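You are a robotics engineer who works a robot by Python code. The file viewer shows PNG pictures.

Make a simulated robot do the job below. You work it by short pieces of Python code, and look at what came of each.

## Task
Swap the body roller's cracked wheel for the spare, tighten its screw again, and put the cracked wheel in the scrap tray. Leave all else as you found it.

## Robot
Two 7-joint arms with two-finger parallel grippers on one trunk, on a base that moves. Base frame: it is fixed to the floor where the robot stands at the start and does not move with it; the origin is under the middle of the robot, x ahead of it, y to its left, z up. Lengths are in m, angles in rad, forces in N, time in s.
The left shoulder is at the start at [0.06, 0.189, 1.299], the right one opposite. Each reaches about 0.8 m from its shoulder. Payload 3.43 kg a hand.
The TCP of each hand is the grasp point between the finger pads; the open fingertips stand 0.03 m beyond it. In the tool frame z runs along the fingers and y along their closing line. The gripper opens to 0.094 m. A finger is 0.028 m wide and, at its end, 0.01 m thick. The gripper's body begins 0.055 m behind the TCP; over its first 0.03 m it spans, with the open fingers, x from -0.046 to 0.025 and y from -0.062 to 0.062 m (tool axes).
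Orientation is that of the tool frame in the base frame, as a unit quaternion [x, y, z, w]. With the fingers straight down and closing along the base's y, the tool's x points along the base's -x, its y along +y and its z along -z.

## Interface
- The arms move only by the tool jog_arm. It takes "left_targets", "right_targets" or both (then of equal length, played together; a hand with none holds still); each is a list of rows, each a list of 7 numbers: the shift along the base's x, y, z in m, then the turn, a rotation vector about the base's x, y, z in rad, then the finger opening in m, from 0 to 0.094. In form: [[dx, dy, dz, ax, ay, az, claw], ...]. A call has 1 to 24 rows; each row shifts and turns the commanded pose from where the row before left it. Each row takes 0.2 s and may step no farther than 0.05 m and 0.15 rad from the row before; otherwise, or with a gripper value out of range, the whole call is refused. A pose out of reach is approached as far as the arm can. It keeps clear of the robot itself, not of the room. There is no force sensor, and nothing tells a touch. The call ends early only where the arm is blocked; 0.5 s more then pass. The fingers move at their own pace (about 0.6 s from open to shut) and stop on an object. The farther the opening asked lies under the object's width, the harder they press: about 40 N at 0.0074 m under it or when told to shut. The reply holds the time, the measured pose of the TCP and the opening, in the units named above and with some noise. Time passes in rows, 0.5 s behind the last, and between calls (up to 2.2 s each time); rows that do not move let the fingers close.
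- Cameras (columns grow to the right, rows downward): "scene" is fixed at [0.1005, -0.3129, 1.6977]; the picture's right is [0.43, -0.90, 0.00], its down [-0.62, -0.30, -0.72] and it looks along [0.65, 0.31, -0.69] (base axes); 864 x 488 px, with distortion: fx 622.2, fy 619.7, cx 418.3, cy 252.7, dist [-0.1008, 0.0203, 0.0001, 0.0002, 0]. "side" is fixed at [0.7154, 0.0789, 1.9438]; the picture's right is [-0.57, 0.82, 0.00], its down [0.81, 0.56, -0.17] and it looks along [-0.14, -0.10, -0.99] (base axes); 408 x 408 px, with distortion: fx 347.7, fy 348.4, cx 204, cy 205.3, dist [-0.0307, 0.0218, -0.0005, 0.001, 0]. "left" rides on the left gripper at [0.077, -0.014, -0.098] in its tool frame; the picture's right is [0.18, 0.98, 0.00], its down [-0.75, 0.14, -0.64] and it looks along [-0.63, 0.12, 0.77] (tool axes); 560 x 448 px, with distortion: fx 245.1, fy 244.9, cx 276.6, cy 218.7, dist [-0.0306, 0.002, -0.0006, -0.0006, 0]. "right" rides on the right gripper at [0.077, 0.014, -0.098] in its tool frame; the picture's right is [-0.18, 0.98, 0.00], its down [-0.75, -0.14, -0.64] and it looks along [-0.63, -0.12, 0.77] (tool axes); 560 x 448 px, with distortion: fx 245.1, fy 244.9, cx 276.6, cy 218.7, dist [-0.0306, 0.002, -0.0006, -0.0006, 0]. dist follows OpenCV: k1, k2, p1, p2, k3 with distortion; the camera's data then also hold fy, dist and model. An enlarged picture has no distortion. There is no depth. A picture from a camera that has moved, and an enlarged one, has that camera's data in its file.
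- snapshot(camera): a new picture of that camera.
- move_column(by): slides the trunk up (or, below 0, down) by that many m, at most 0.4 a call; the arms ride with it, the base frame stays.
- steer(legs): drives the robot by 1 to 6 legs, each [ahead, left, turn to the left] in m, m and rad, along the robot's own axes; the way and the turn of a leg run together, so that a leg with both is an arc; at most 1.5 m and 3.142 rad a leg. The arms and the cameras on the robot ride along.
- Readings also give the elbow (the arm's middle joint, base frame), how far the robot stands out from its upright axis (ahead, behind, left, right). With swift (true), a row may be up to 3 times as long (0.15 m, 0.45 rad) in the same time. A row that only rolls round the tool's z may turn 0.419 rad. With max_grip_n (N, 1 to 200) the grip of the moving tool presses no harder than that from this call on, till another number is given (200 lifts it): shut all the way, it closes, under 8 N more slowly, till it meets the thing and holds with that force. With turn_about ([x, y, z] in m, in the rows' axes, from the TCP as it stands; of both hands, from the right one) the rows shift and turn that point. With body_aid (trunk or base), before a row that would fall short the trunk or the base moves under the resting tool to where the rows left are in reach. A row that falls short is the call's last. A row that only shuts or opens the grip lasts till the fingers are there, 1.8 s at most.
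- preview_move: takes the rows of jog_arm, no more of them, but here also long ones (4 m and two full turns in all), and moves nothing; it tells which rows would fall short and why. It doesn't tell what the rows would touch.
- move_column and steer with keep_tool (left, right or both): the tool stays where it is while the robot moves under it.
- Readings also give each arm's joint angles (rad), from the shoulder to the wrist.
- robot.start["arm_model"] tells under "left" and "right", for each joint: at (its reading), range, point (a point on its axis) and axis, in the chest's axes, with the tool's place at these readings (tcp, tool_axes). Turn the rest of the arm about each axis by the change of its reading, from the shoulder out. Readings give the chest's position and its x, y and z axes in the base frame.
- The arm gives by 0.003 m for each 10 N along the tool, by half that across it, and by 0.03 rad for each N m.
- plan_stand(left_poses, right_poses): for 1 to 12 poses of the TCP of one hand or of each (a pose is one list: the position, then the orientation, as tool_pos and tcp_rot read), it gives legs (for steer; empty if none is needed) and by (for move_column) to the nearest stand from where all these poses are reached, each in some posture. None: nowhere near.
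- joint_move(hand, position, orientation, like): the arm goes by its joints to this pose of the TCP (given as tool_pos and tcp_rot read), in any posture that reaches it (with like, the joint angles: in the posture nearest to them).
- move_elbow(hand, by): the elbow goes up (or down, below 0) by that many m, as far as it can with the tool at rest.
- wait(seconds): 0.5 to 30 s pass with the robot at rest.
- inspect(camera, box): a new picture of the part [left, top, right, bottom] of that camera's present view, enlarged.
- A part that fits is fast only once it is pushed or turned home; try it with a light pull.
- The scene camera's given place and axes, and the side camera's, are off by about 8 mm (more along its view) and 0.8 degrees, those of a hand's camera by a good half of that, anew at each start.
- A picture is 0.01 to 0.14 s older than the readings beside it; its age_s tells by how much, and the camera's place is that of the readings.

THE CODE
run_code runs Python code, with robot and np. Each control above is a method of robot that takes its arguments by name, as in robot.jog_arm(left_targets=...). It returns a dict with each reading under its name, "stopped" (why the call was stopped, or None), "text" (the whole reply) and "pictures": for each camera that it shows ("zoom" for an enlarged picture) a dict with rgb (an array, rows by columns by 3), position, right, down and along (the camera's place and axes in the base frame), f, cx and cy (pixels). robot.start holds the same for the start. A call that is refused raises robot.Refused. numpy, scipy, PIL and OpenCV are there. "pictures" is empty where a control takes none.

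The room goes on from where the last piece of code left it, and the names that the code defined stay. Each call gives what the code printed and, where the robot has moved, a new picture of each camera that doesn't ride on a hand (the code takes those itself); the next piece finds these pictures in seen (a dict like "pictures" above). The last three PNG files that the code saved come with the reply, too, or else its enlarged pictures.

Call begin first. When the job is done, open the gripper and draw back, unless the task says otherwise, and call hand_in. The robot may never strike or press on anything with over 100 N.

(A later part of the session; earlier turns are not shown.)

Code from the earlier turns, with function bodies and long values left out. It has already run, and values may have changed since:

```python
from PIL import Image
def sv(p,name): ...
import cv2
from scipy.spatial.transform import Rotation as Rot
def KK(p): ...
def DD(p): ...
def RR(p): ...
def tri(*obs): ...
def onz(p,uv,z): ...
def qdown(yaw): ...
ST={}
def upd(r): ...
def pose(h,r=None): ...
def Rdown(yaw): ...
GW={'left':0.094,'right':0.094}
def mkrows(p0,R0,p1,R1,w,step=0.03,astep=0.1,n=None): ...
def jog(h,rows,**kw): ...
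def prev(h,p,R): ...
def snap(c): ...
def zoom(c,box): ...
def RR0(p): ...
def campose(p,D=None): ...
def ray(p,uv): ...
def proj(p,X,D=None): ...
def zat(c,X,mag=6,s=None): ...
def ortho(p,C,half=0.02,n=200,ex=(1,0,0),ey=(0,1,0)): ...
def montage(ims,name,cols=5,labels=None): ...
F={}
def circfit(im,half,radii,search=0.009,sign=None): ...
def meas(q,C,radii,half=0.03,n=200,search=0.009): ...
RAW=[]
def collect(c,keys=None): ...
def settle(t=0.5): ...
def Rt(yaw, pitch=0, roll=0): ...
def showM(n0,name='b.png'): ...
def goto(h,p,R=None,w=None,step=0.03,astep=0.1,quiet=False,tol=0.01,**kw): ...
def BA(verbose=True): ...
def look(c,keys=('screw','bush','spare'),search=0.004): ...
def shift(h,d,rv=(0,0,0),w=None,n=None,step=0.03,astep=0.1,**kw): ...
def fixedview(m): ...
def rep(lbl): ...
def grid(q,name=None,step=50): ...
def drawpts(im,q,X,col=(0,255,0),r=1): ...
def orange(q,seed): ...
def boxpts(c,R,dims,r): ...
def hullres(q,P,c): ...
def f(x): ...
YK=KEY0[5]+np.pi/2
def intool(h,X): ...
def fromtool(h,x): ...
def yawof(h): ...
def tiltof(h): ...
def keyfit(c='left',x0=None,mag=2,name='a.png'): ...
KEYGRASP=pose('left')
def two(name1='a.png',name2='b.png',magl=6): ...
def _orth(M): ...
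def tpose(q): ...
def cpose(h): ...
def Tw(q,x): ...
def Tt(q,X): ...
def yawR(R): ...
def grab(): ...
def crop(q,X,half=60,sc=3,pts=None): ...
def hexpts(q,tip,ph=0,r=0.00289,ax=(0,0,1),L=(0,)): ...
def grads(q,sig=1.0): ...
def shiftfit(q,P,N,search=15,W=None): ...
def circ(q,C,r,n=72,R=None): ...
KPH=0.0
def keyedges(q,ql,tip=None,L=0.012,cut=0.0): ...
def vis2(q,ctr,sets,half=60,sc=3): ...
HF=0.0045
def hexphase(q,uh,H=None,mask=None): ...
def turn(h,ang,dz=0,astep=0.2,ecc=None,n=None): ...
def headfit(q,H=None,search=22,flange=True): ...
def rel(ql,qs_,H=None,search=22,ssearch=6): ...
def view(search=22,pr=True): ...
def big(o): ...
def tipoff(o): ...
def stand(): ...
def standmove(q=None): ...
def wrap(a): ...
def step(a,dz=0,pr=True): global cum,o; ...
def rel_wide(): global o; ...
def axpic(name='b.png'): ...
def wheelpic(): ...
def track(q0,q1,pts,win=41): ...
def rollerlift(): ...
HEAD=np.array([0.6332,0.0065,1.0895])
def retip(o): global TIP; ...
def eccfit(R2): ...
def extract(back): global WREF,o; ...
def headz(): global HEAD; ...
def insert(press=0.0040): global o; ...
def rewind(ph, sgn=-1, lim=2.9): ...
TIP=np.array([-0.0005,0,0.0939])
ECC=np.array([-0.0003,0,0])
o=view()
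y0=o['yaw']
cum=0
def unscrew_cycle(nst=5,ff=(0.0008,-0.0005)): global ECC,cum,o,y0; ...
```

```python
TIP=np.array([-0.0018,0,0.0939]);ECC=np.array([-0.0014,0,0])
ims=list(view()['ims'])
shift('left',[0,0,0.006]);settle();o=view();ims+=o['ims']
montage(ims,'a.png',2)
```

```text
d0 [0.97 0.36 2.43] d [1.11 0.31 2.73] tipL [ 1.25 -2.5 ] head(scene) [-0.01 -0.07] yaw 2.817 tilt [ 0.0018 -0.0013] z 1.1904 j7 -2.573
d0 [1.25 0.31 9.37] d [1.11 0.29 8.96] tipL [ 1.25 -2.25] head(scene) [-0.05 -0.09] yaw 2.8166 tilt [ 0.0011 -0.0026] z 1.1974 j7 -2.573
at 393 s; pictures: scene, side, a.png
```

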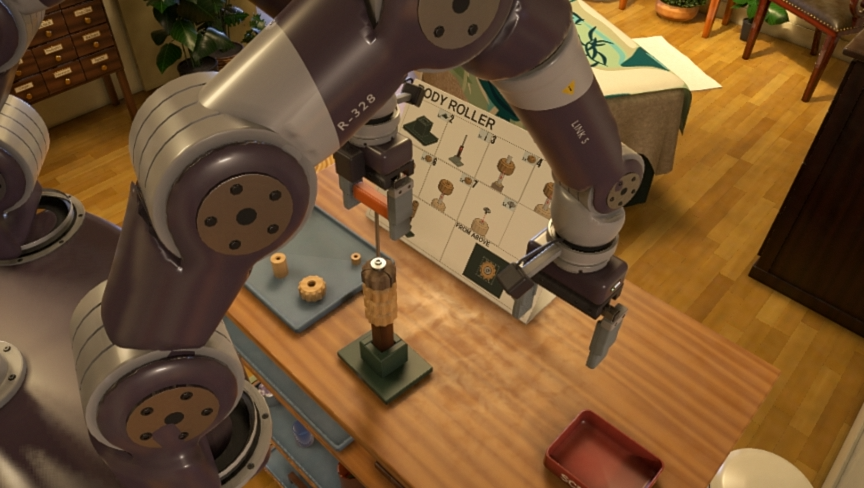

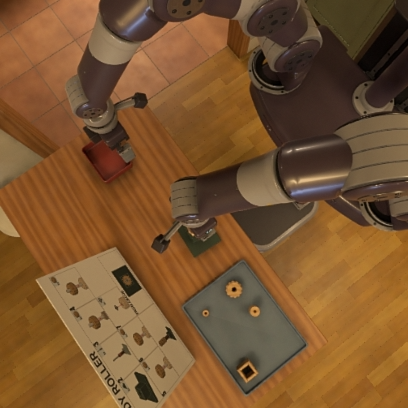

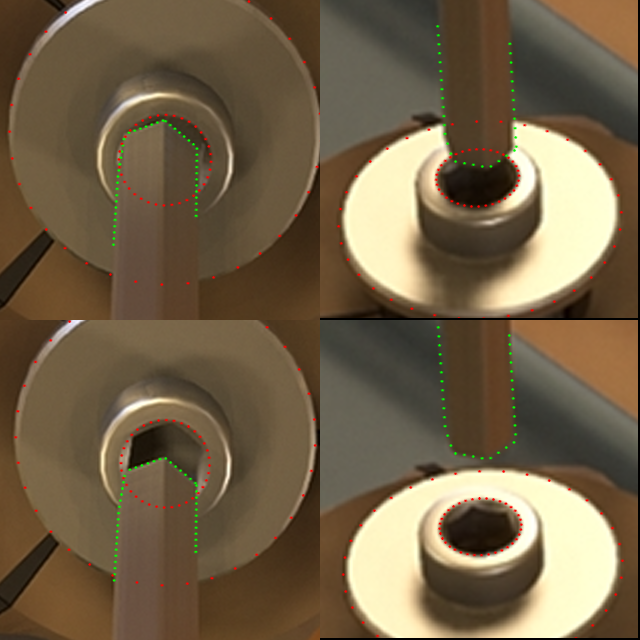

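```python
retip(o);print(TIP)
def stroke_out(nst=5,ff=(0.0008,-0.0005)):
    global y0,cum,o
    dep=insert();ims=big(o)
    if dep>1.8:
        if np.linalg.norm(o['hs'][:2])>0.0008:
            shift('left',[-0.6*o['hs'][0],-0.6*o['hs'][1],0]);settle();o=view(pr=False)
        y0=o['yaw'];cum=0;tot=2.88-ST['left_joint angles'][6]
        for i,a in enumerate([tot/nst]*nst):
            if i in(1,2):shift('left',[ff[0]/2,ff[1]/2,0])
            lag,sa=step(a,dz=a/6283)
            if abs(sa)>3 or abs(lag)>0.04:break
        ims+=big(o)
        if extract(-0.2): print(headz())
        ims+=o['ims']
    montage(ims,'a.png',2);sv(o['qs'],'b.png')
stroke_out()
```

```text
[-0.0015  0.0001  0.0939]
pre-insert d0 [-0.3  -0.2   4.75] d [-0.3  -0.24  4.71] tipL [-0.25 -0.25] tries 3
inserted: depth [ 2.86 -0.02] z -3.55 head [-0.07 -0.34]
1.09 lag 0.0036 j7 -1.482 w 0.0778 depth [ 3.92 -0.01] head [-1.05 -0.04] stand 0.03 [ 0.01 -0.01] z 1.1853
2.18 lag 0.007 j7 -0.396 w 0.0778 depth [ 5.26 -0.09] head [-0.08 -0.41] stand 0.02 [ 0.01 -0.01] z 1.1853
3.271 lag 0.0049 j7 0.688 w 0.0778 depth [ 4.45 -0.11] head [ 0.6  -0.17] stand 0.03 [ 0.01 -0.02] z 1.1856
4.361 lag 0.0025 j7 1.785 w 0.0778 depth [ 5.38 -0.13] head [ 0.18 -0.37] stand 0.03 [ 0.01 -0.01] z 1.1849
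5.451 lag -0.0004 j7 2.871 w 0.0778 depth [ 5.74 -0.12] head [-0.82  0.35] stand 0.03 [ 0.02 -0.01] z 1.1852
out: d [0.5  0.44 8.25] d0 [0.51 0.57 8.61] tipL [-1.5    7.875] head [-0.3   0.23] socket phase [37.5244 39.    ] key phase 41.738355594471706
[0.633  0.0068 1.0939]
at 417 s; pictures: scene, side, a.png, b.png
```

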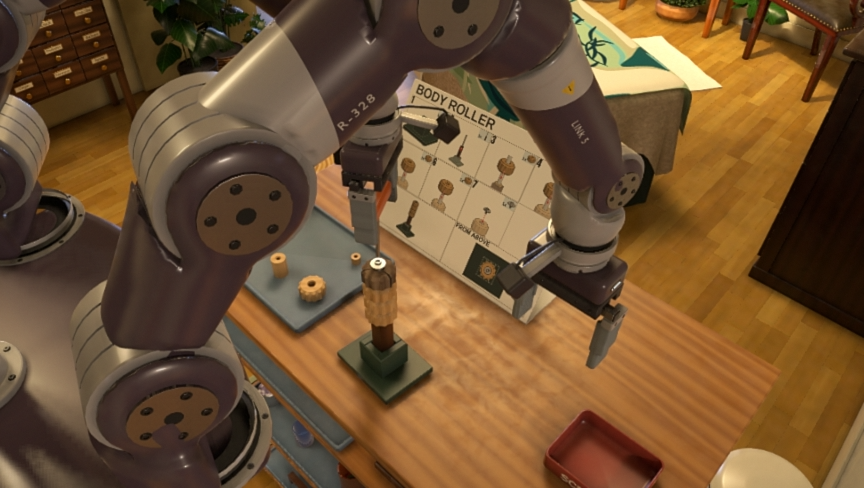

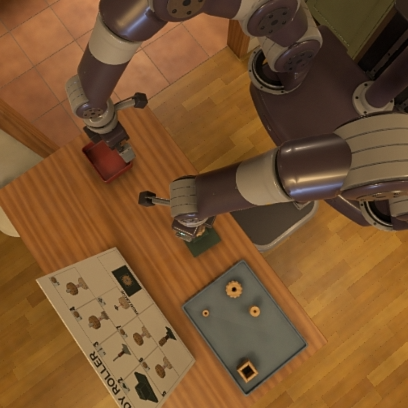

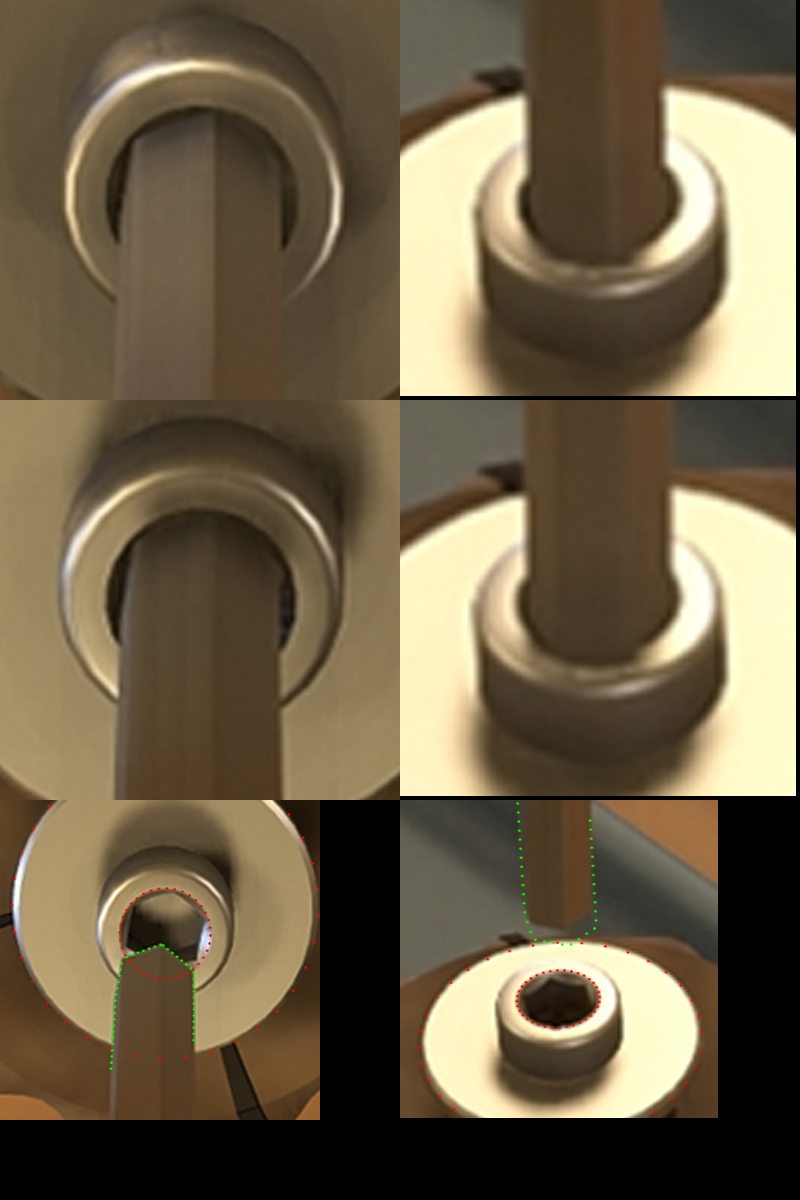

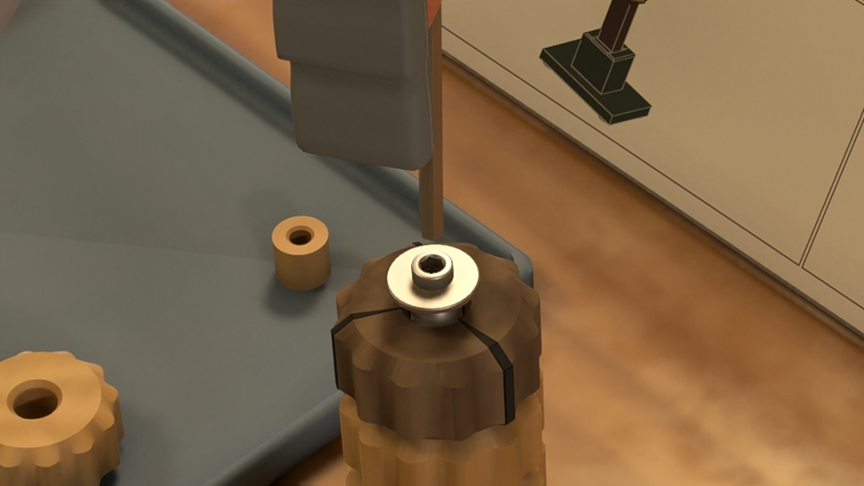

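```python
retip(o);print(TIP)
def shaftfit(q,ql,z0,z1,xy):
    # side edges of the shaft between tool z0..z1 near tool xy; returns pixel offset across the shaft
    a=KPH+np.arange(6)*np.pi/3;zs=np.linspace(z0,z1,25)
    C=Tw(ql,np.c_[np.full(25,xy[0]),np.full(25,xy[1]),zs]);uc=proj(q,C)
    t=uc[-1]-uc[0];t/=np.linalg.norm(t);n=np.array([t[1],-t[0]])
    hx=proj(q,Tw(ql,np.c_[xy[0]+0.00289*np.cos(a),xy[1]+0.00289*np.sin(a),np.full(6,(z0+z1)/2)]))-uc[12]
    w=(hx@n).max()
    gx,gy=grads(q);offs=np.arange(-20,20,0.125);S=0
    for sg in(-1,1):
        P=uc[None]+(offs[:,None,None]+sg*w)*n
        A=cv2.remap(gx,P[...,0].astype(np.float32),P[...,1].astype(np.float32),cv2.INTER_LINEAR)*n[0]+cv2.remap(gy,P[...,0].astype(np.float32),P[...,1].astype(np.float32),cv2.INTER_LINEAR)*n[1]
        S=S+np.sqrt(np.linalg.norm(A,axis=-1)).mean(1)
    k=offs[S.argmax()]
    J=np.array([(proj(q,Tw(ql,np.array([xy[0],xy[1],(z0+z1)/2])+e*1e-4))-uc[12])@n/1e-4 for e in np.eye(3)[:2]])
    return k,J,[uc+(k+w)*n,uc+(k-w)*n]
def keyaxis(yaws):
    rows=[];ims=[]
    for yw in yaws:
        turn('left',yw-(ST['left_joint angles'][6]-2.704+1.805),astep=0.3);settle()
        s=snap('left');q=zat('scene',Tw(s,[0,0,0.06]),6);im=q['rgb'].copy();r_=[]
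        for z0,z1 in((0.028,0.040),(0.078,0.090)):
            k,J,E=shaftfit(q,s,z0,z1,(0,0));r_.append((k,J))
            for u in np.vstack(E)[::3]:cv2.circle(im,(int(u[0]*16),int(u[1]*16)),12,(0,255,0),-1,cv2.LINE_AA,4)
        rows.append(r_);ims.append(im[:,300:560]);print(round(yawR(tpose(s)[1]),2),[(k,np.round(J/1e3,2)) for k,J in r_])
    montage(ims,'a.png',4)
    out=[]
    for j in(0,1):
        A=np.array([[*r_[j][1],1] for r_ in rows]);b=np.array([r_[j][0] for r_ in rows]);out.append(np.linalg.lstsq(A,b,rcond=None)[0])
    print(np.array(out)*[1e3,1e3,1]);return (out[1][:2]-out[0][:2])/0.05
shift('left',[0,0,0.012])
tl=keyaxis([1.2,-0.2,-1.9,-3.35]);print(tl)
```

```text
[-0.0026  0.0001  0.0939]
1.22 [(np.float64(1.0), array([ 2.89, -3.57])), (np.float64(-3.75), array([ 2.78, -3.43]))]
-0.2 [(np.float64(3.25), array([-3.11, -3.39])), (np.float64(9.0), array([-2.98, -3.25]))]
-1.91 [(np.float64(1.625), array([-2.94,  3.52])), (np.float64(6.375), array([-2.82,  3.38]))]
2.94 [(np.float64(7.125), array([3.08, 3.32])), (np.float64(2.25), array([2.96, 3.19]))]
[[ 0.281   0.3182  3.2651]
 [-1.4522  0.2918  3.4491]]
[-0.0347 -0.0005]
at 425 s; pictures: scene, side, a.png
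```

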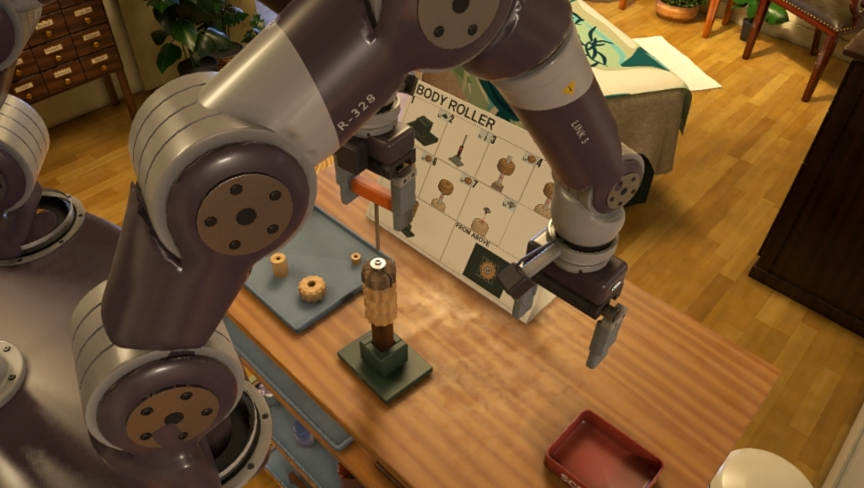

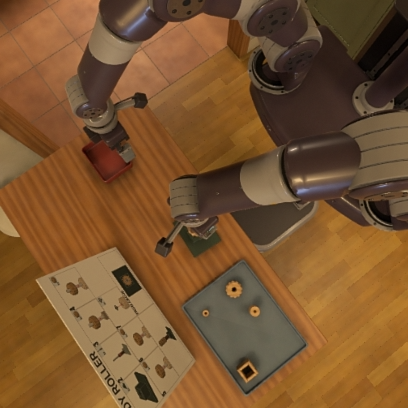

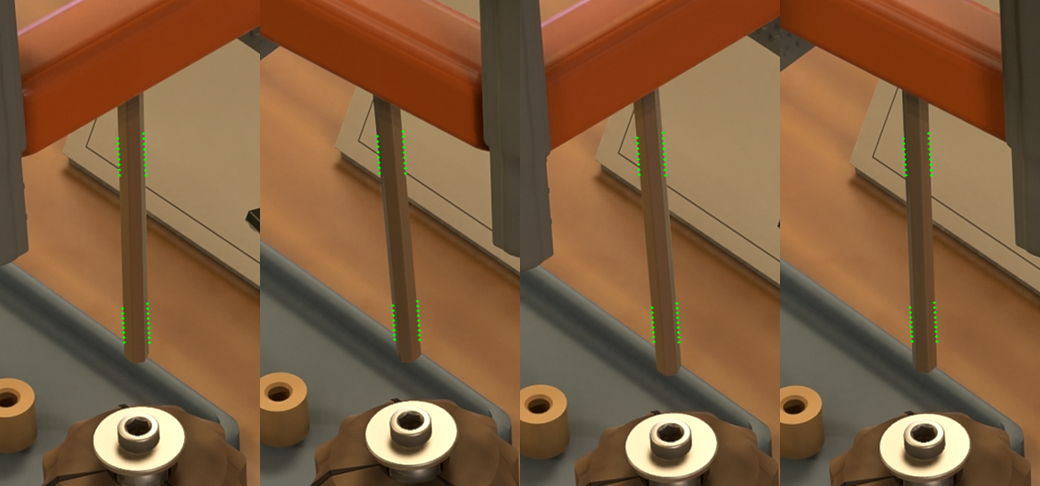

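```python
KAX=np.array([-0.035,0,1.]);TIP=np.array([-0.0023,0.0001,0.0932])
def goc(h,p,R,**kw):
    # like goto, but from the steadier camera-derived pose
    p0,R0=cpose(h);r=jog(h,mkrows(p0,R0,p,R,GW[h],kw.get('step',0.03),kw.get('astep',0.1)));settle()
    p1,R1=cpose(h);print(h,'err mm',np.round((p1-p)*1e3,1),'rot',(R1*R.inv()).as_rotvec(),ST[h+'_joint angles'])
    if np.linalg.norm(p1-p)>0.01 or (R1*R.inv()).magnitude()>0.05: print(r['text']);raise RuntimeError('fell short')
def key_to_holder():
    turn('left',2.14-ST['left_joint angles'][6],astep=0.3)
    RK=Rdown(YK)*Rot.from_rotvec([KAX[1],-KAX[0],0])
    goc('left',np.array([0.70,0.22,1.215]),RK)
    tr=ST['trunk travel left (down, up)'][1];print('trunk up by',0.119-tr)
    goc('left',F['keyh']+[0,0,0.015+0.08]-RK.apply(TIP),RK)
    upd(robot.move_column(by=-0.08));settle()
def holderview(pr=True):
    s=snap('left');T=Tw(s,TIP);q=zat('left',(T+F['keyh'])/2,5,s=s)
    P,N=circ(q,F['keyh'],0.0137);P2,N2=circ(q,F['keyh'],0.0055);P=np.vstack([P,P2]);N=np.vstack([N,N2])
    d,sc=shiftfit(q,P,N,25);Hh=onz(q,proj(q,F['keyh'])+d,F['keyh'][2])
    Pk,Nk,W=keyedges(q,q);dk,sk=shiftfit(q,Pk,Nk,5,W);Tk=onz(q,proj(q,T)+dk,T[2])
    if pr:print('tip-holder mm',np.round((Tk-Hh)*1e3,2),'tipL',dk,'holder off',np.round((Hh-F['keyh'])*1e3,2),'axis',tpose(q)[1].apply(KAX)[:2],ST['left_joint angles'])
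    return Tk-Hh,vis2(q,proj(q,(T+F['keyh'])/2),[((P+d)[::2],(255,0,0)),((Pk+dk)[::2],(0,255,0))],110,2)
key_to_holder()
d,im=holderview();ims=[im]
shift('left',[-d[0],-d[1],0.006-d[2]]);settle();d,im=holderview();ims.append(im)
montage(ims,'a.png',2)
```

```text
left err mm [-1.1  0.6  2.2] rot [ 0.0076 -0.0022  0.0028] [0.019, 0.099, 0.524, 1.817, 0.045, 0.7, 1.513]
trunk up by 0.040999999999999995
left err mm [-0.3 -1.  -1.9] rot [-0.0024 -0.0024  0.0016] [0.216, 0.445, 0.663, 1.656, 0.101, 0.382, 1.255]
tip-holder mm [-0.4  -2.93 12.82] tipL [ 1. -6.] holder off [ 1.1  -0.04  0.  ] axis [ 0.0015 -0.0028] [0.216, 0.447, 0.668, 1.649, 0.101, 0.38, 1.255]
tip-holder mm [-0.37 -0.14  6.14] tipL [ 0.5 -6. ] holder off [-0.49  1.58  0.  ] axis [0.0001 0.0004] [0.225, 0.463, 0.677, 1.642, 0.105, 0.367, 1.243]
at 437 s; pictures: scene, side, a.png
```

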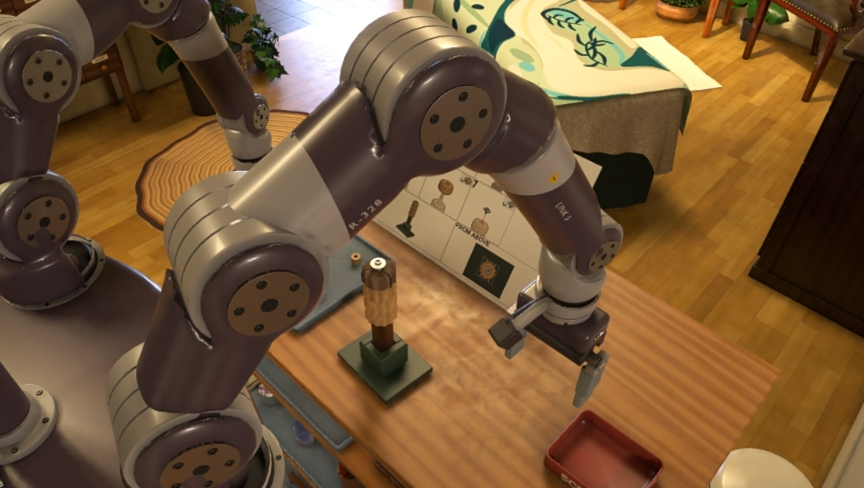

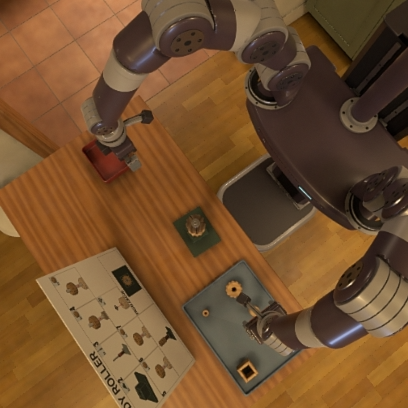

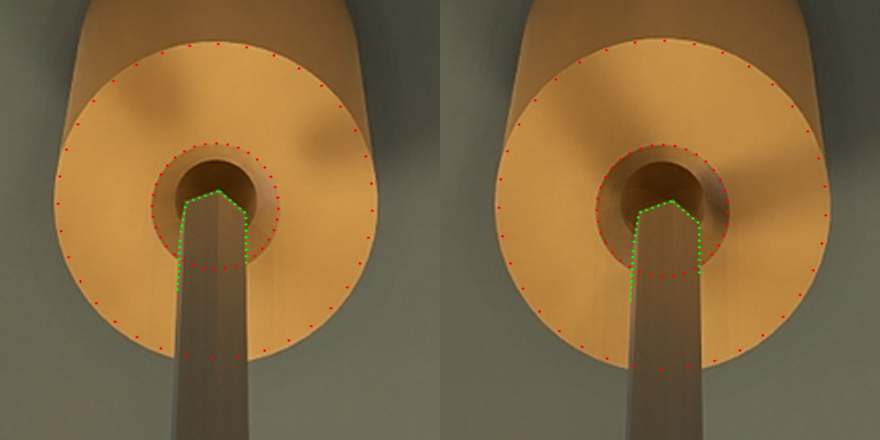

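```python
TIP=np.array([-0.0013,0.0001,0.0932])
d,im=holderview();ims=[im]
shift('left',[-d[0],-d[1],0]);settle();d,im=holderview();ims.append(im)
upd(robot.move_column(by=-0.014));settle();d,im=holderview();ims.append(im)
montage(ims,'a.png',3);print(cpose('left')[0],KEYGRASP[0])
```

```text
tip-holder mm [-0.39 -0.27  6.18] tipL [-0.5   -0.875] holder off [-0.5   1.58  0.  ] axis [0.0001 0.0004] [0.225, 0.463, 0.677, 1.642, 0.105, 0.367, 1.243]
tip-holder mm [0.18 0.26 6.18] tipL [-0.625 -0.875] holder off [-0.54  1.54  0.  ] axis [0.0002 0.0004] [0.227, 0.464, 0.675, 1.641, 0.105, 0.368, 1.241]
tip-holder mm [ 0.28 -0.69 -6.85] tipL [-0.625 -2.   ] holder off [0.93 1.2  0.  ] axis [ 0.002  -0.0016] [0.227, 0.466, 0.674, 1.641, 0.105, 0.368, 1.243]
[0.7342 0.2855 0.9837] [0.732  0.2833 0.9526]
at 439 s; pictures: scene, side, a.png
```

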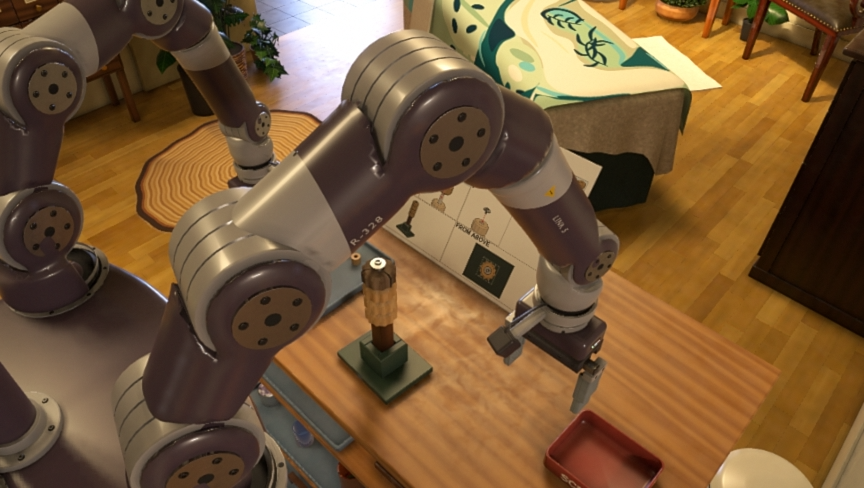

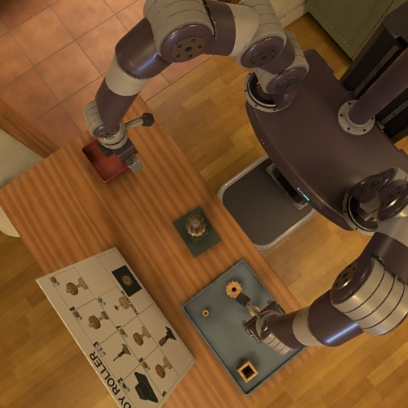

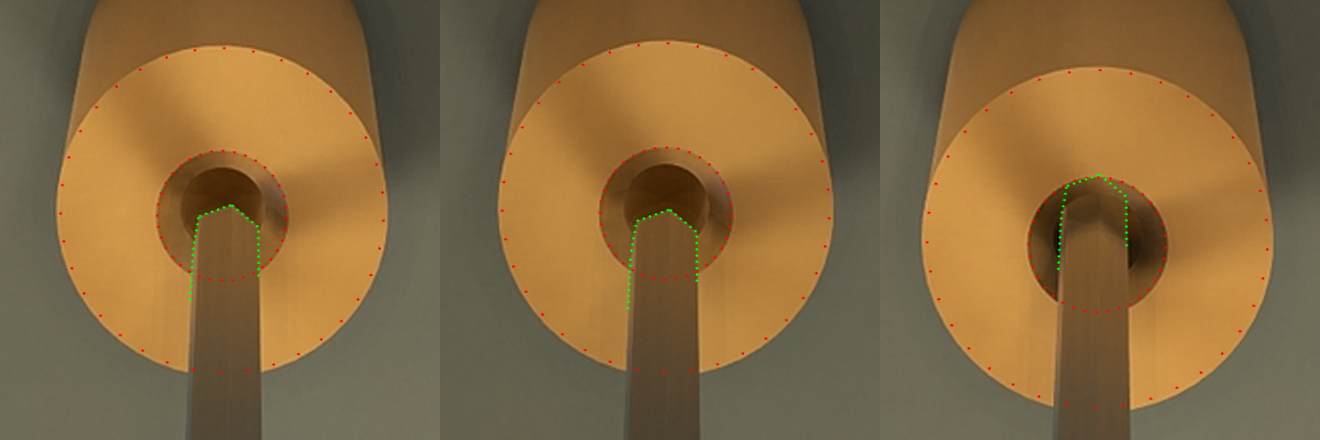

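```python
upd(robot.move_column(by=-0.015));settle();d,im=holderview();ims=[im]
upd(robot.move_column(by=-(cpose('left')[0][2]-0.9528)));settle();d,im=holderview();ims.append(im);print(cpose('left')[0])
shift('left',[0,0,0],w=0.082);shift('left',[0,0,0],w=0.094);settle()
upd(robot.move_column(by=0.07));settle()
montage(ims,'a.png',3)
keyfit(name='b.png')
print(ST['trunk travel left (down, up)'])
```

```text
tip-holder mm [  0.69  -1.46 -22.82] tipL [-2. -6.] holder off [0.03 1.61 0.  ] axis [0.0032 0.0001] [0.225, 0.469, 0.67, 1.641, 0.105, 0.367, 1.243]
tip-holder mm [  0.91  -1.26 -36.9 ] tipL [-4.75  -3.625] holder off [0.38 1.79 0.  ] axis [ 0.0015 -0.0008] [0.227, 0.469, 0.675, 1.635, 0.108, 0.367, 1.239]
[0.7337 0.2858 0.9536]
key [0.7334 0.2838 0.9541] yaw -0.3383387586620683 med res 0.10889208826656979 minus tcp mm [  0.6465  -2.5312 -68.3304] dyaw -0.005727964161051258
[-0.863, 0.127]
at 446 s; pictures: scene, side, a.png, b.png
```

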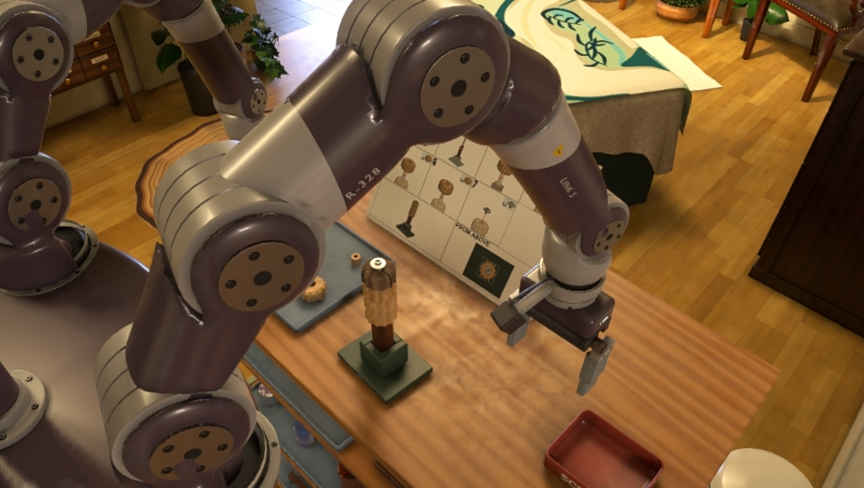

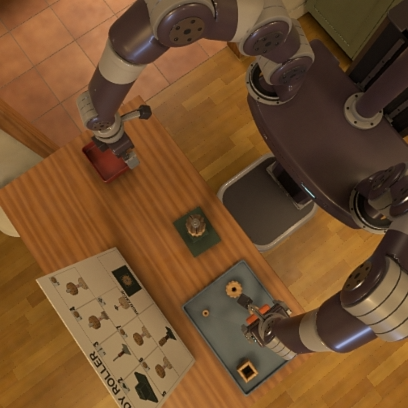

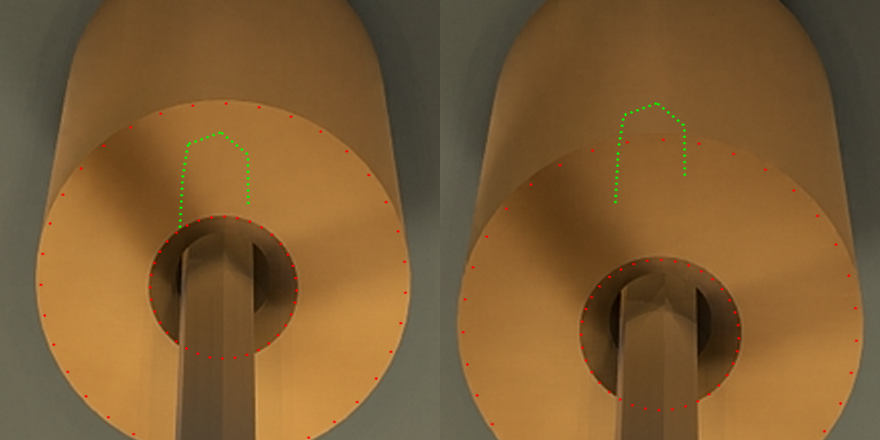

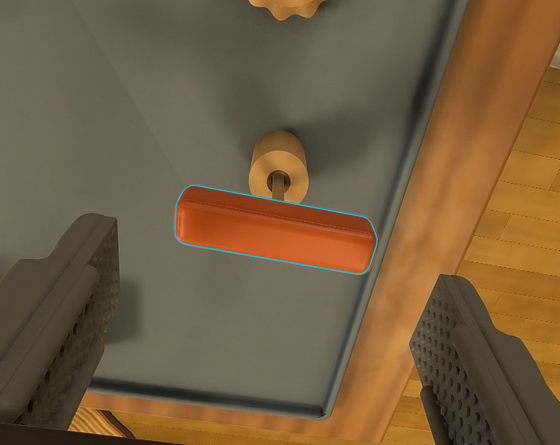

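```python
goc('left',np.array([0.72,0.26,1.17]),Rdown(YK))
upd(robot.move_column(by=0.03))
goc('left',np.array([0.68,0.13,1.17]),Rdown(-0.5))
GW['left']=0.04
YS=-2.6
goc('left',np.array([HEAD[0],HEAD[1],1.15]),Rdown(YS))
def circ2(qs_,C,rings,search=25):
    # rings: (radius, dz, weight); returns triangulated centre and overlays
    obs=[];ims=[]
    for q in qs_:
        PN=[circ(q,C+[0,0,dz],r) for r,dz,w in rings];P=np.vstack([a for a,b in PN]);N=np.vstack([b for a,b in PN]);W=np.concatenate([np.full(72,w) for r,dz,w in rings])
        d,sc=shiftfit(q,P,N,search,W);obs.append((q,proj(q,C)+d));
        hw=int(np.abs(P-proj(q,C)).max()*1.25);ims.append(cv2.resize(vis2(q,proj(q,C)+d,[((P+d)[::2],(0,255,0))],hw,2),(400,400)))
    X,e=tri(*obs) if len(obs)>1 else (onz(*obs[0],C[2]),0)
    return X,e,ims,obs
ql=zat('left',HEAD,3.5);qs_=zat('scene',HEAD,6)
X,e,im1,_=circ2([ql,qs_],HEAD,[(0.0032,0,1),(0.011,-HF,0.8)]);print('head',X,e)
Wt,e,im2,_=circ2([ql,qs_],HEAD-[0,0,0.0125],[(0.0202,0,1)],15);print('wheel top',Wt,e)
montage(im1+im2,'a.png',2);sv(snap('left'),'b.png')
```

```text
left err mm [-1.2  0.3  1.5] rot [-0.004   0.0042  0.0021] [0.129, 0.136, 0.494, 1.789, 0.009, 0.723, 1.431]
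left err mm [-1.3 -0.8 -0.4] rot [ 0.0013 -0.0028 -0.0036] [-0.258, 0.218, 0.517, 1.745, 0.0, 0.661, 0.08]
left err mm [-0.7  1.8  0.6] rot [ 0.0036 -0.0005 -0.0003] [-0.574, 0.405, 0.475, 1.553, -0.009, 0.712, -1.695]
head [0.6335 0.0071 1.0934] [0. 0.]
wheel top [0.6335 0.0065 1.0809] [0.0001 0.0001]
at 459 s; pictures: scene, side, a.png, b.png
```

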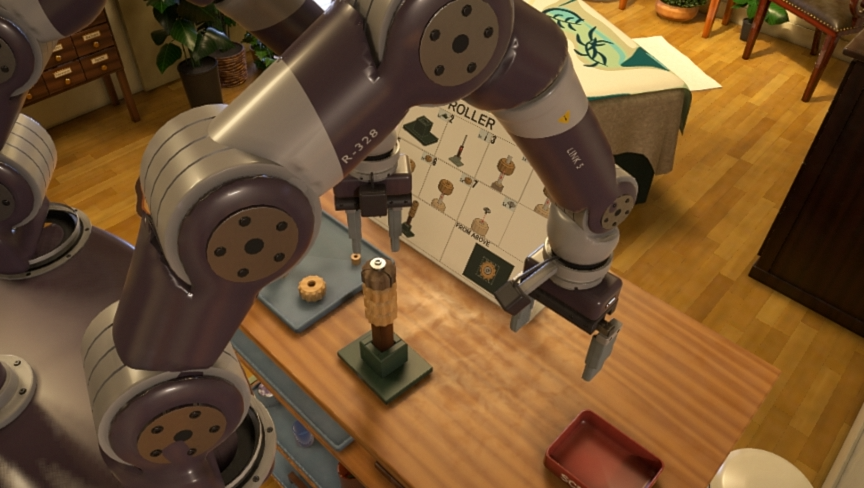

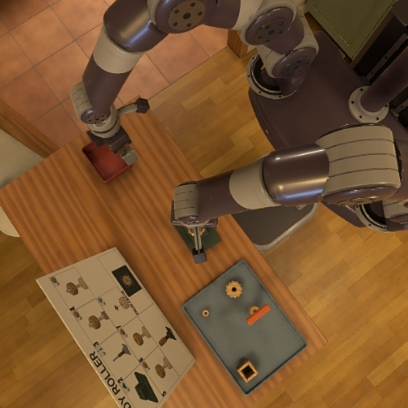

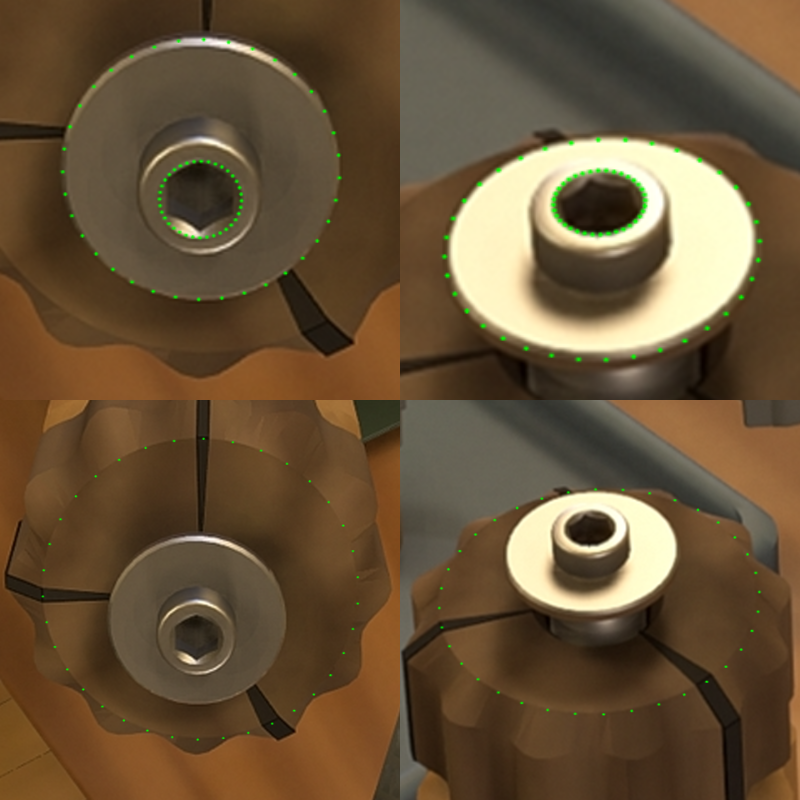

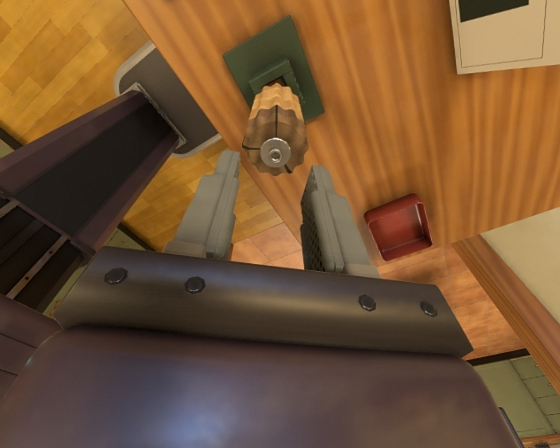

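```python
HEAD=np.array([0.6333,0.0068,1.0936])
def headrel(h='left',mag=3.5):
    ql=zat(h,HEAD,mag);qs_=zat('scene',HEAD,6)
    X,e,ims,obs=circ2([ql,qs_],HEAD,[(0.0032,0,1),(0.011,-HF,0.8)])
    Xl=onz(*obs[0],HEAD[2]);t=Tt(ql,Xl);p,R=tpose(ql)
    print('head tri',X,'in tool mm',np.round(t*1e3,2),'tcp',p,'w',ST[h+'_gripper_width'])
    return Xl-p,ims,qs_
GW['left']=0.034
d,ims,_=headrel()
shift('left',[d[0],d[1],d[2]+0.032]);settle();d,ims,q=headrel()
im=grid(q);s=snap('left')
for sg in(-1,1): drawpts(im,q,Tw(s,np.array([[x,sg*ST['left_gripper_width']/2,0.03] for x in np.linspace(-0.014,0.014,8)])))
Image.fromarray(im).save('b.png');montage(ims,'a.png',2)
```

```text
head tri [0.6335 0.0071 1.0934] in tool mm [ 0.21  1.74 56.98] tcp [0.6325 0.0083 1.1506] w 0.0398
head tri [0.6336 0.0063 1.0938] in tool mm [ 1.09  0.97 32.32] tcp [0.6325 0.0056 1.1259] w 0.0338
at 460 s; pictures: scene, side, b.png, a.png
```

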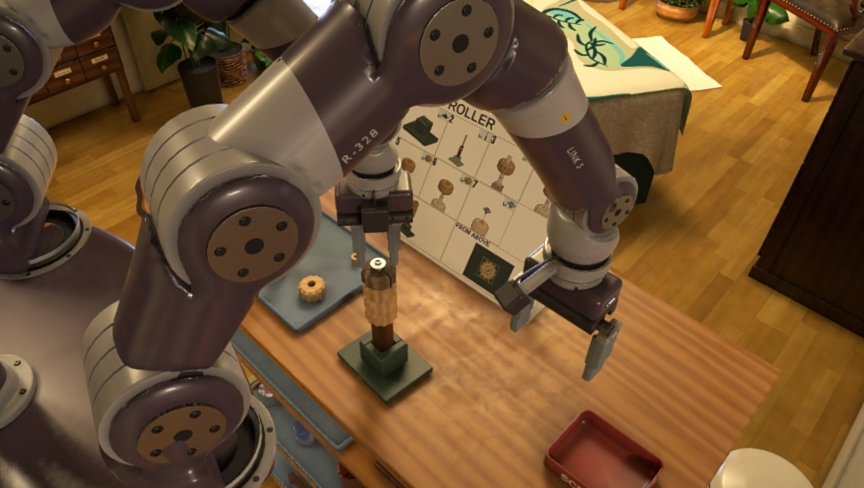

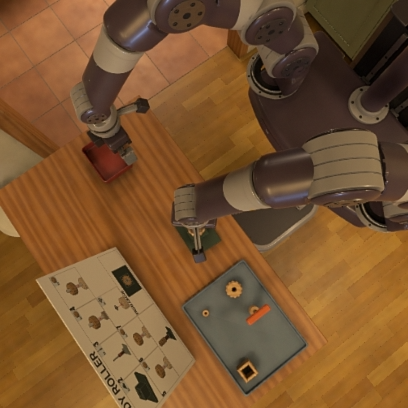

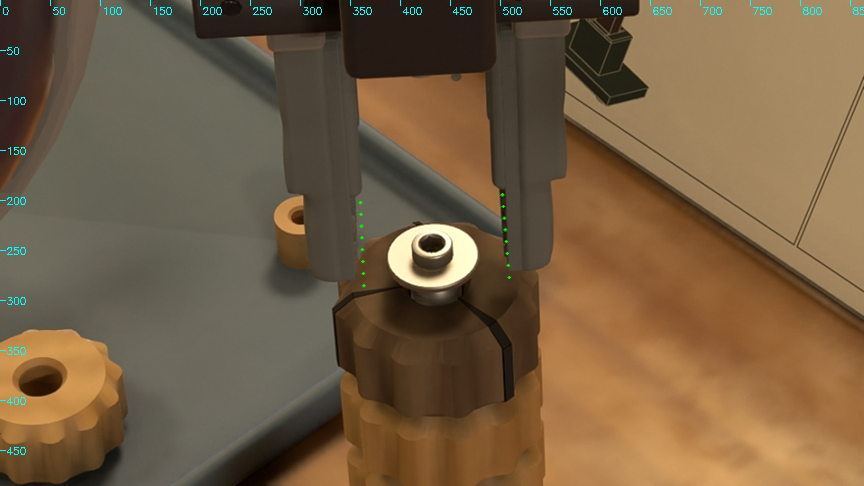

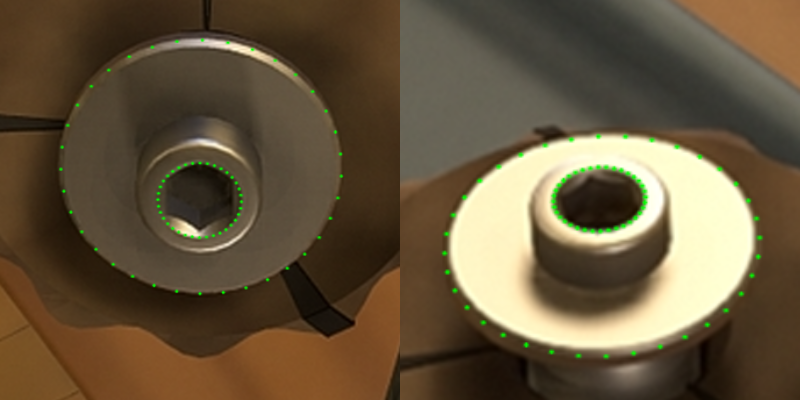

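```python
shift('left',[d[0],d[1],d[2]+0.020],step=0.006);settle();d,ims,q=headrel()
for k in range(3):
    if np.linalg.norm(d[:2])<0.0005:break
    shift('left',[0.8*d[0],0.8*d[1],0]);settle();d,ims,q=headrel()
sv(q,'a.png')
shift('left',[0,0,0],w=0.026);r=shift('left',[0,0,0],w=0.0,max_grip_n=15);settle(1.0)
print(ST['left_gripper_width'])
d,ims,q=headrel();sv(q,'b.png');sv(zat('left',HEAD,3),'c.png')
```

```text
head tri [0.6335 0.0065 1.0938] in tool mm [-0.9  -0.68 20.79] tcp [0.6348 0.0058 1.1144] w 0.0338
head tri [0.6326 0.0067 1.0943] in tool mm [-0.92 -0.25 19.85] tcp [0.6331 0.0066 1.1135] w 0.0338
head tri [0.6324 0.0066 1.0946] in tool mm [ 0.26  0.21 19.51] tcp [0.6315 0.0062 1.1131] w 0.0338
0.0209
head tri [0.6326 0.0063 1.0946] in tool mm [ 0.2   0.63 19.85] tcp [0.6315 0.0064 1.1135] w 0.0209
at 466 s; pictures: scene, side, a.png, b.png, c.png
```

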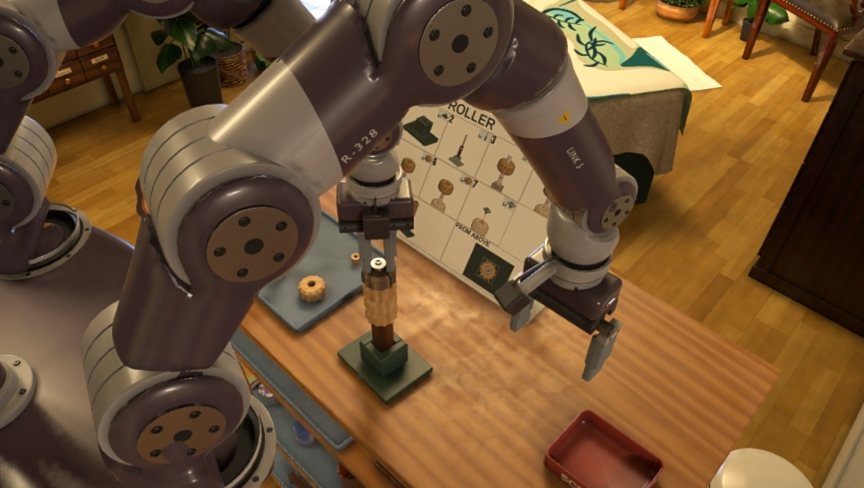

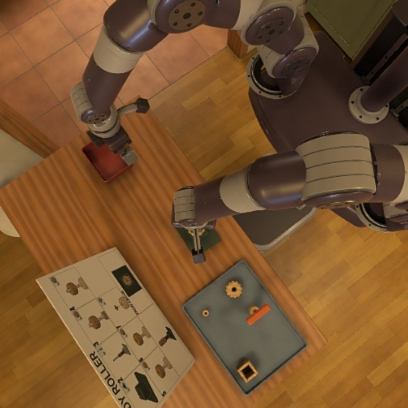

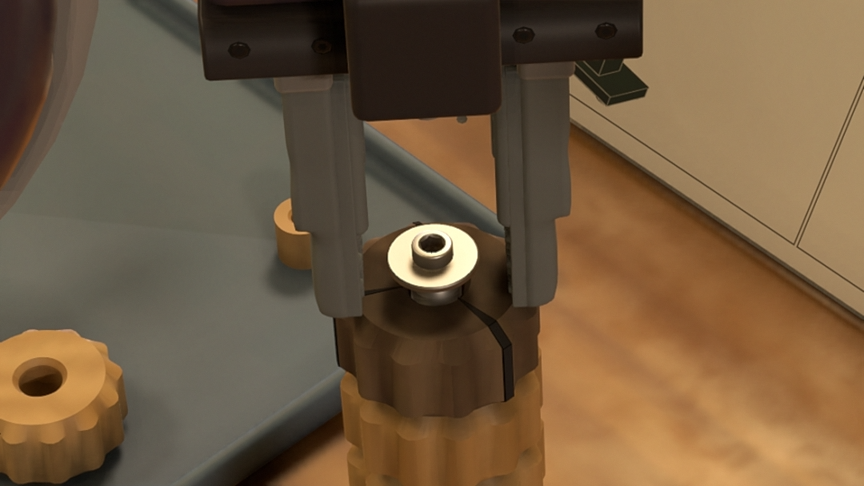

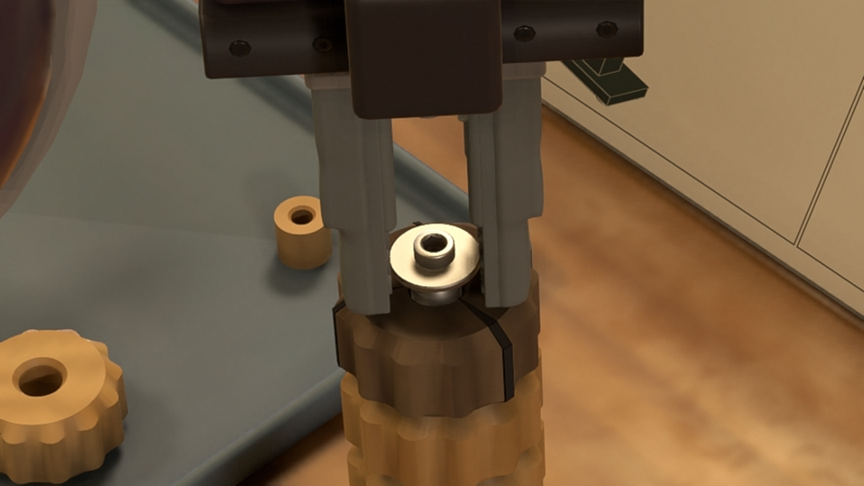

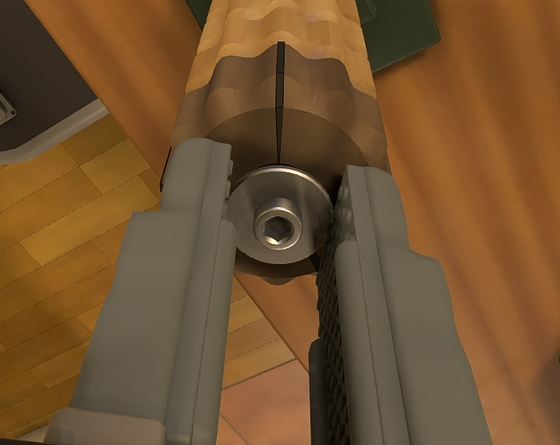

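```python
SCREWGRASP=cpose('left');SG_L=zat('left',HEAD,3.5);SG_S=zat('scene',HEAD,6);SGJ=list(ST['left_joint angles']);SGT=ST['trunk travel left (down, up)']
WREF=wheelpic()
upd(robot.move_column(by=0.004));settle();rl=rollerlift();print(rl,ST['left_gripper_width']);sv(zat('scene',HEAD,6),'a.png')
if np.median(rl)<1.5:
    upd(robot.move_column(by=0.018));settle();print(rollerlift(),ST['left_gripper_width']);sv(zat('scene',HEAD,6),'b.png')
    s=snap('left');sv(zat('left',Tw(s,[0,0,0.02]),3.5),'c.png')
```

```text
[0.1 0.1 0.1 0.1] 0.0209
[0.1 0.1 0.1 0.1] 0.0209
at 469 s; pictures: scene, side, a.png, b.png, c.png
```

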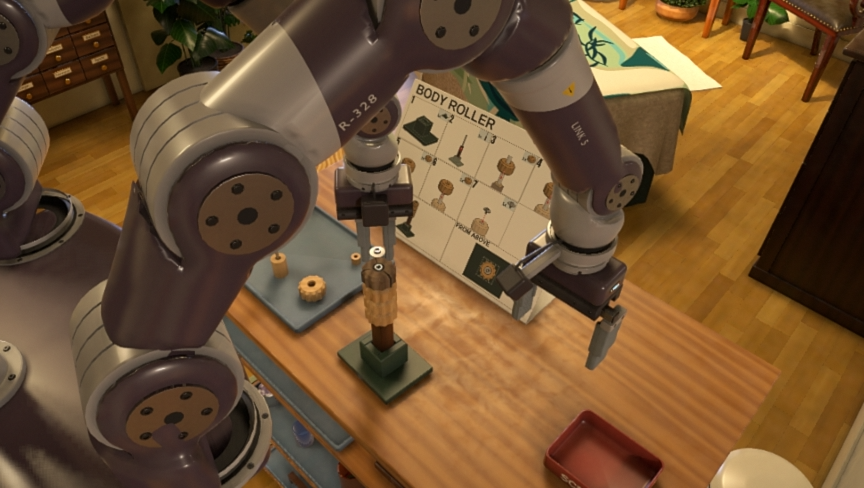

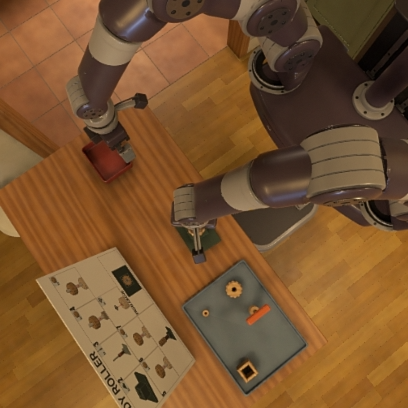

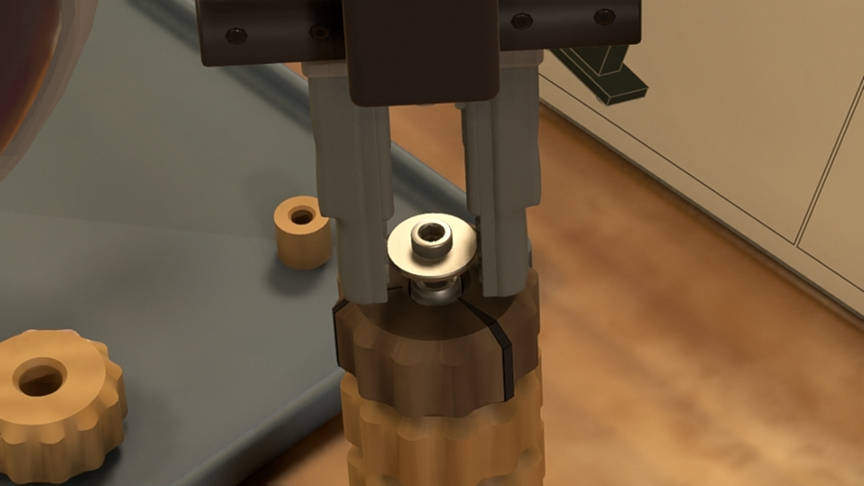

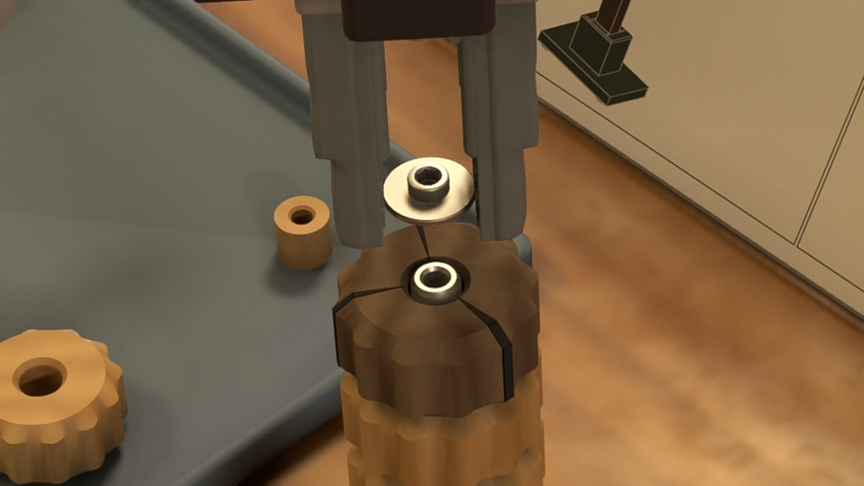

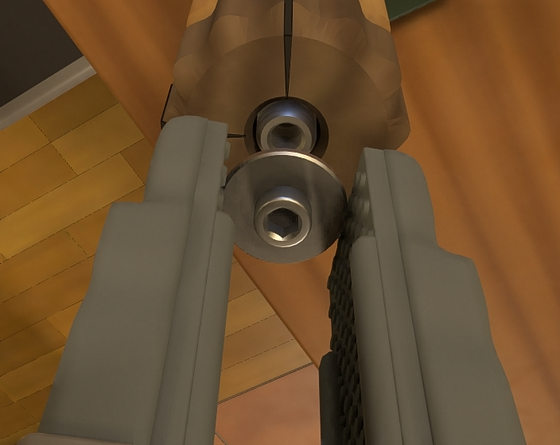

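```python
AX=np.array([0.6333,0.0065,1.0822])
ql=zat('left',AX,4);qs_=zat('scene',AX,6)
X,e,im1,_=circ2([ql,qs_],AX,[(0.0036,0,1),(0.0054,0,1)],12);print('axle',X,e)
def ribs(q,C,r0=0.0225,r1=0.0255):
    im=ortho(q,C,0.032,400);return im
ims=[ortho(qs_,AX,0.012,400),ortho(ql,AX,0.012,400),ortho(zat('side',F['spare'],6),F['spare']-[0,0,0.002],0.032,400),ortho(RAW[81][1],F['spare']-[0,0,0.002],0.032,400)]
montage(im1+ims,'a.png',3)
shift('left',[0,0,0.04]);settle()
goc('left',np.array([0.70,0.20,1.19]),Rdown(YS+0.3),step=0.02)
goc('left',np.array([0.76,0.41,1.19]),Rdown(YS+0.6),step=0.02)
s=snap('left');sv(zat('left',Tw(s,[0,0,0.02]),3.5),'c.png');print(ST['left_gripper_width'])
Image.fromarray(ortho(zat('side',AX,6),AX-[0,0,0.003],0.032,400)).save('b.png')
```

```text
axle [0.6324 0.0063 1.0833] [0.0002 0.0002]
left err mm [-1.1  0.9  0.8] rot [-0.0024  0.0004 -0.004 ] [-0.054, 0.178, 0.539, 1.796, 0.002, 0.627, -1.925]
left err mm [ 1.3 -0.4 -1.1] rot [ 0.0017 -0.0012  0.0009] [0.532, 0.316, 0.485, 1.632, -0.003, 0.705, -2.203]
0.0209
at 478 s; pictures: scene, side, a.png, c.png, b.png
```

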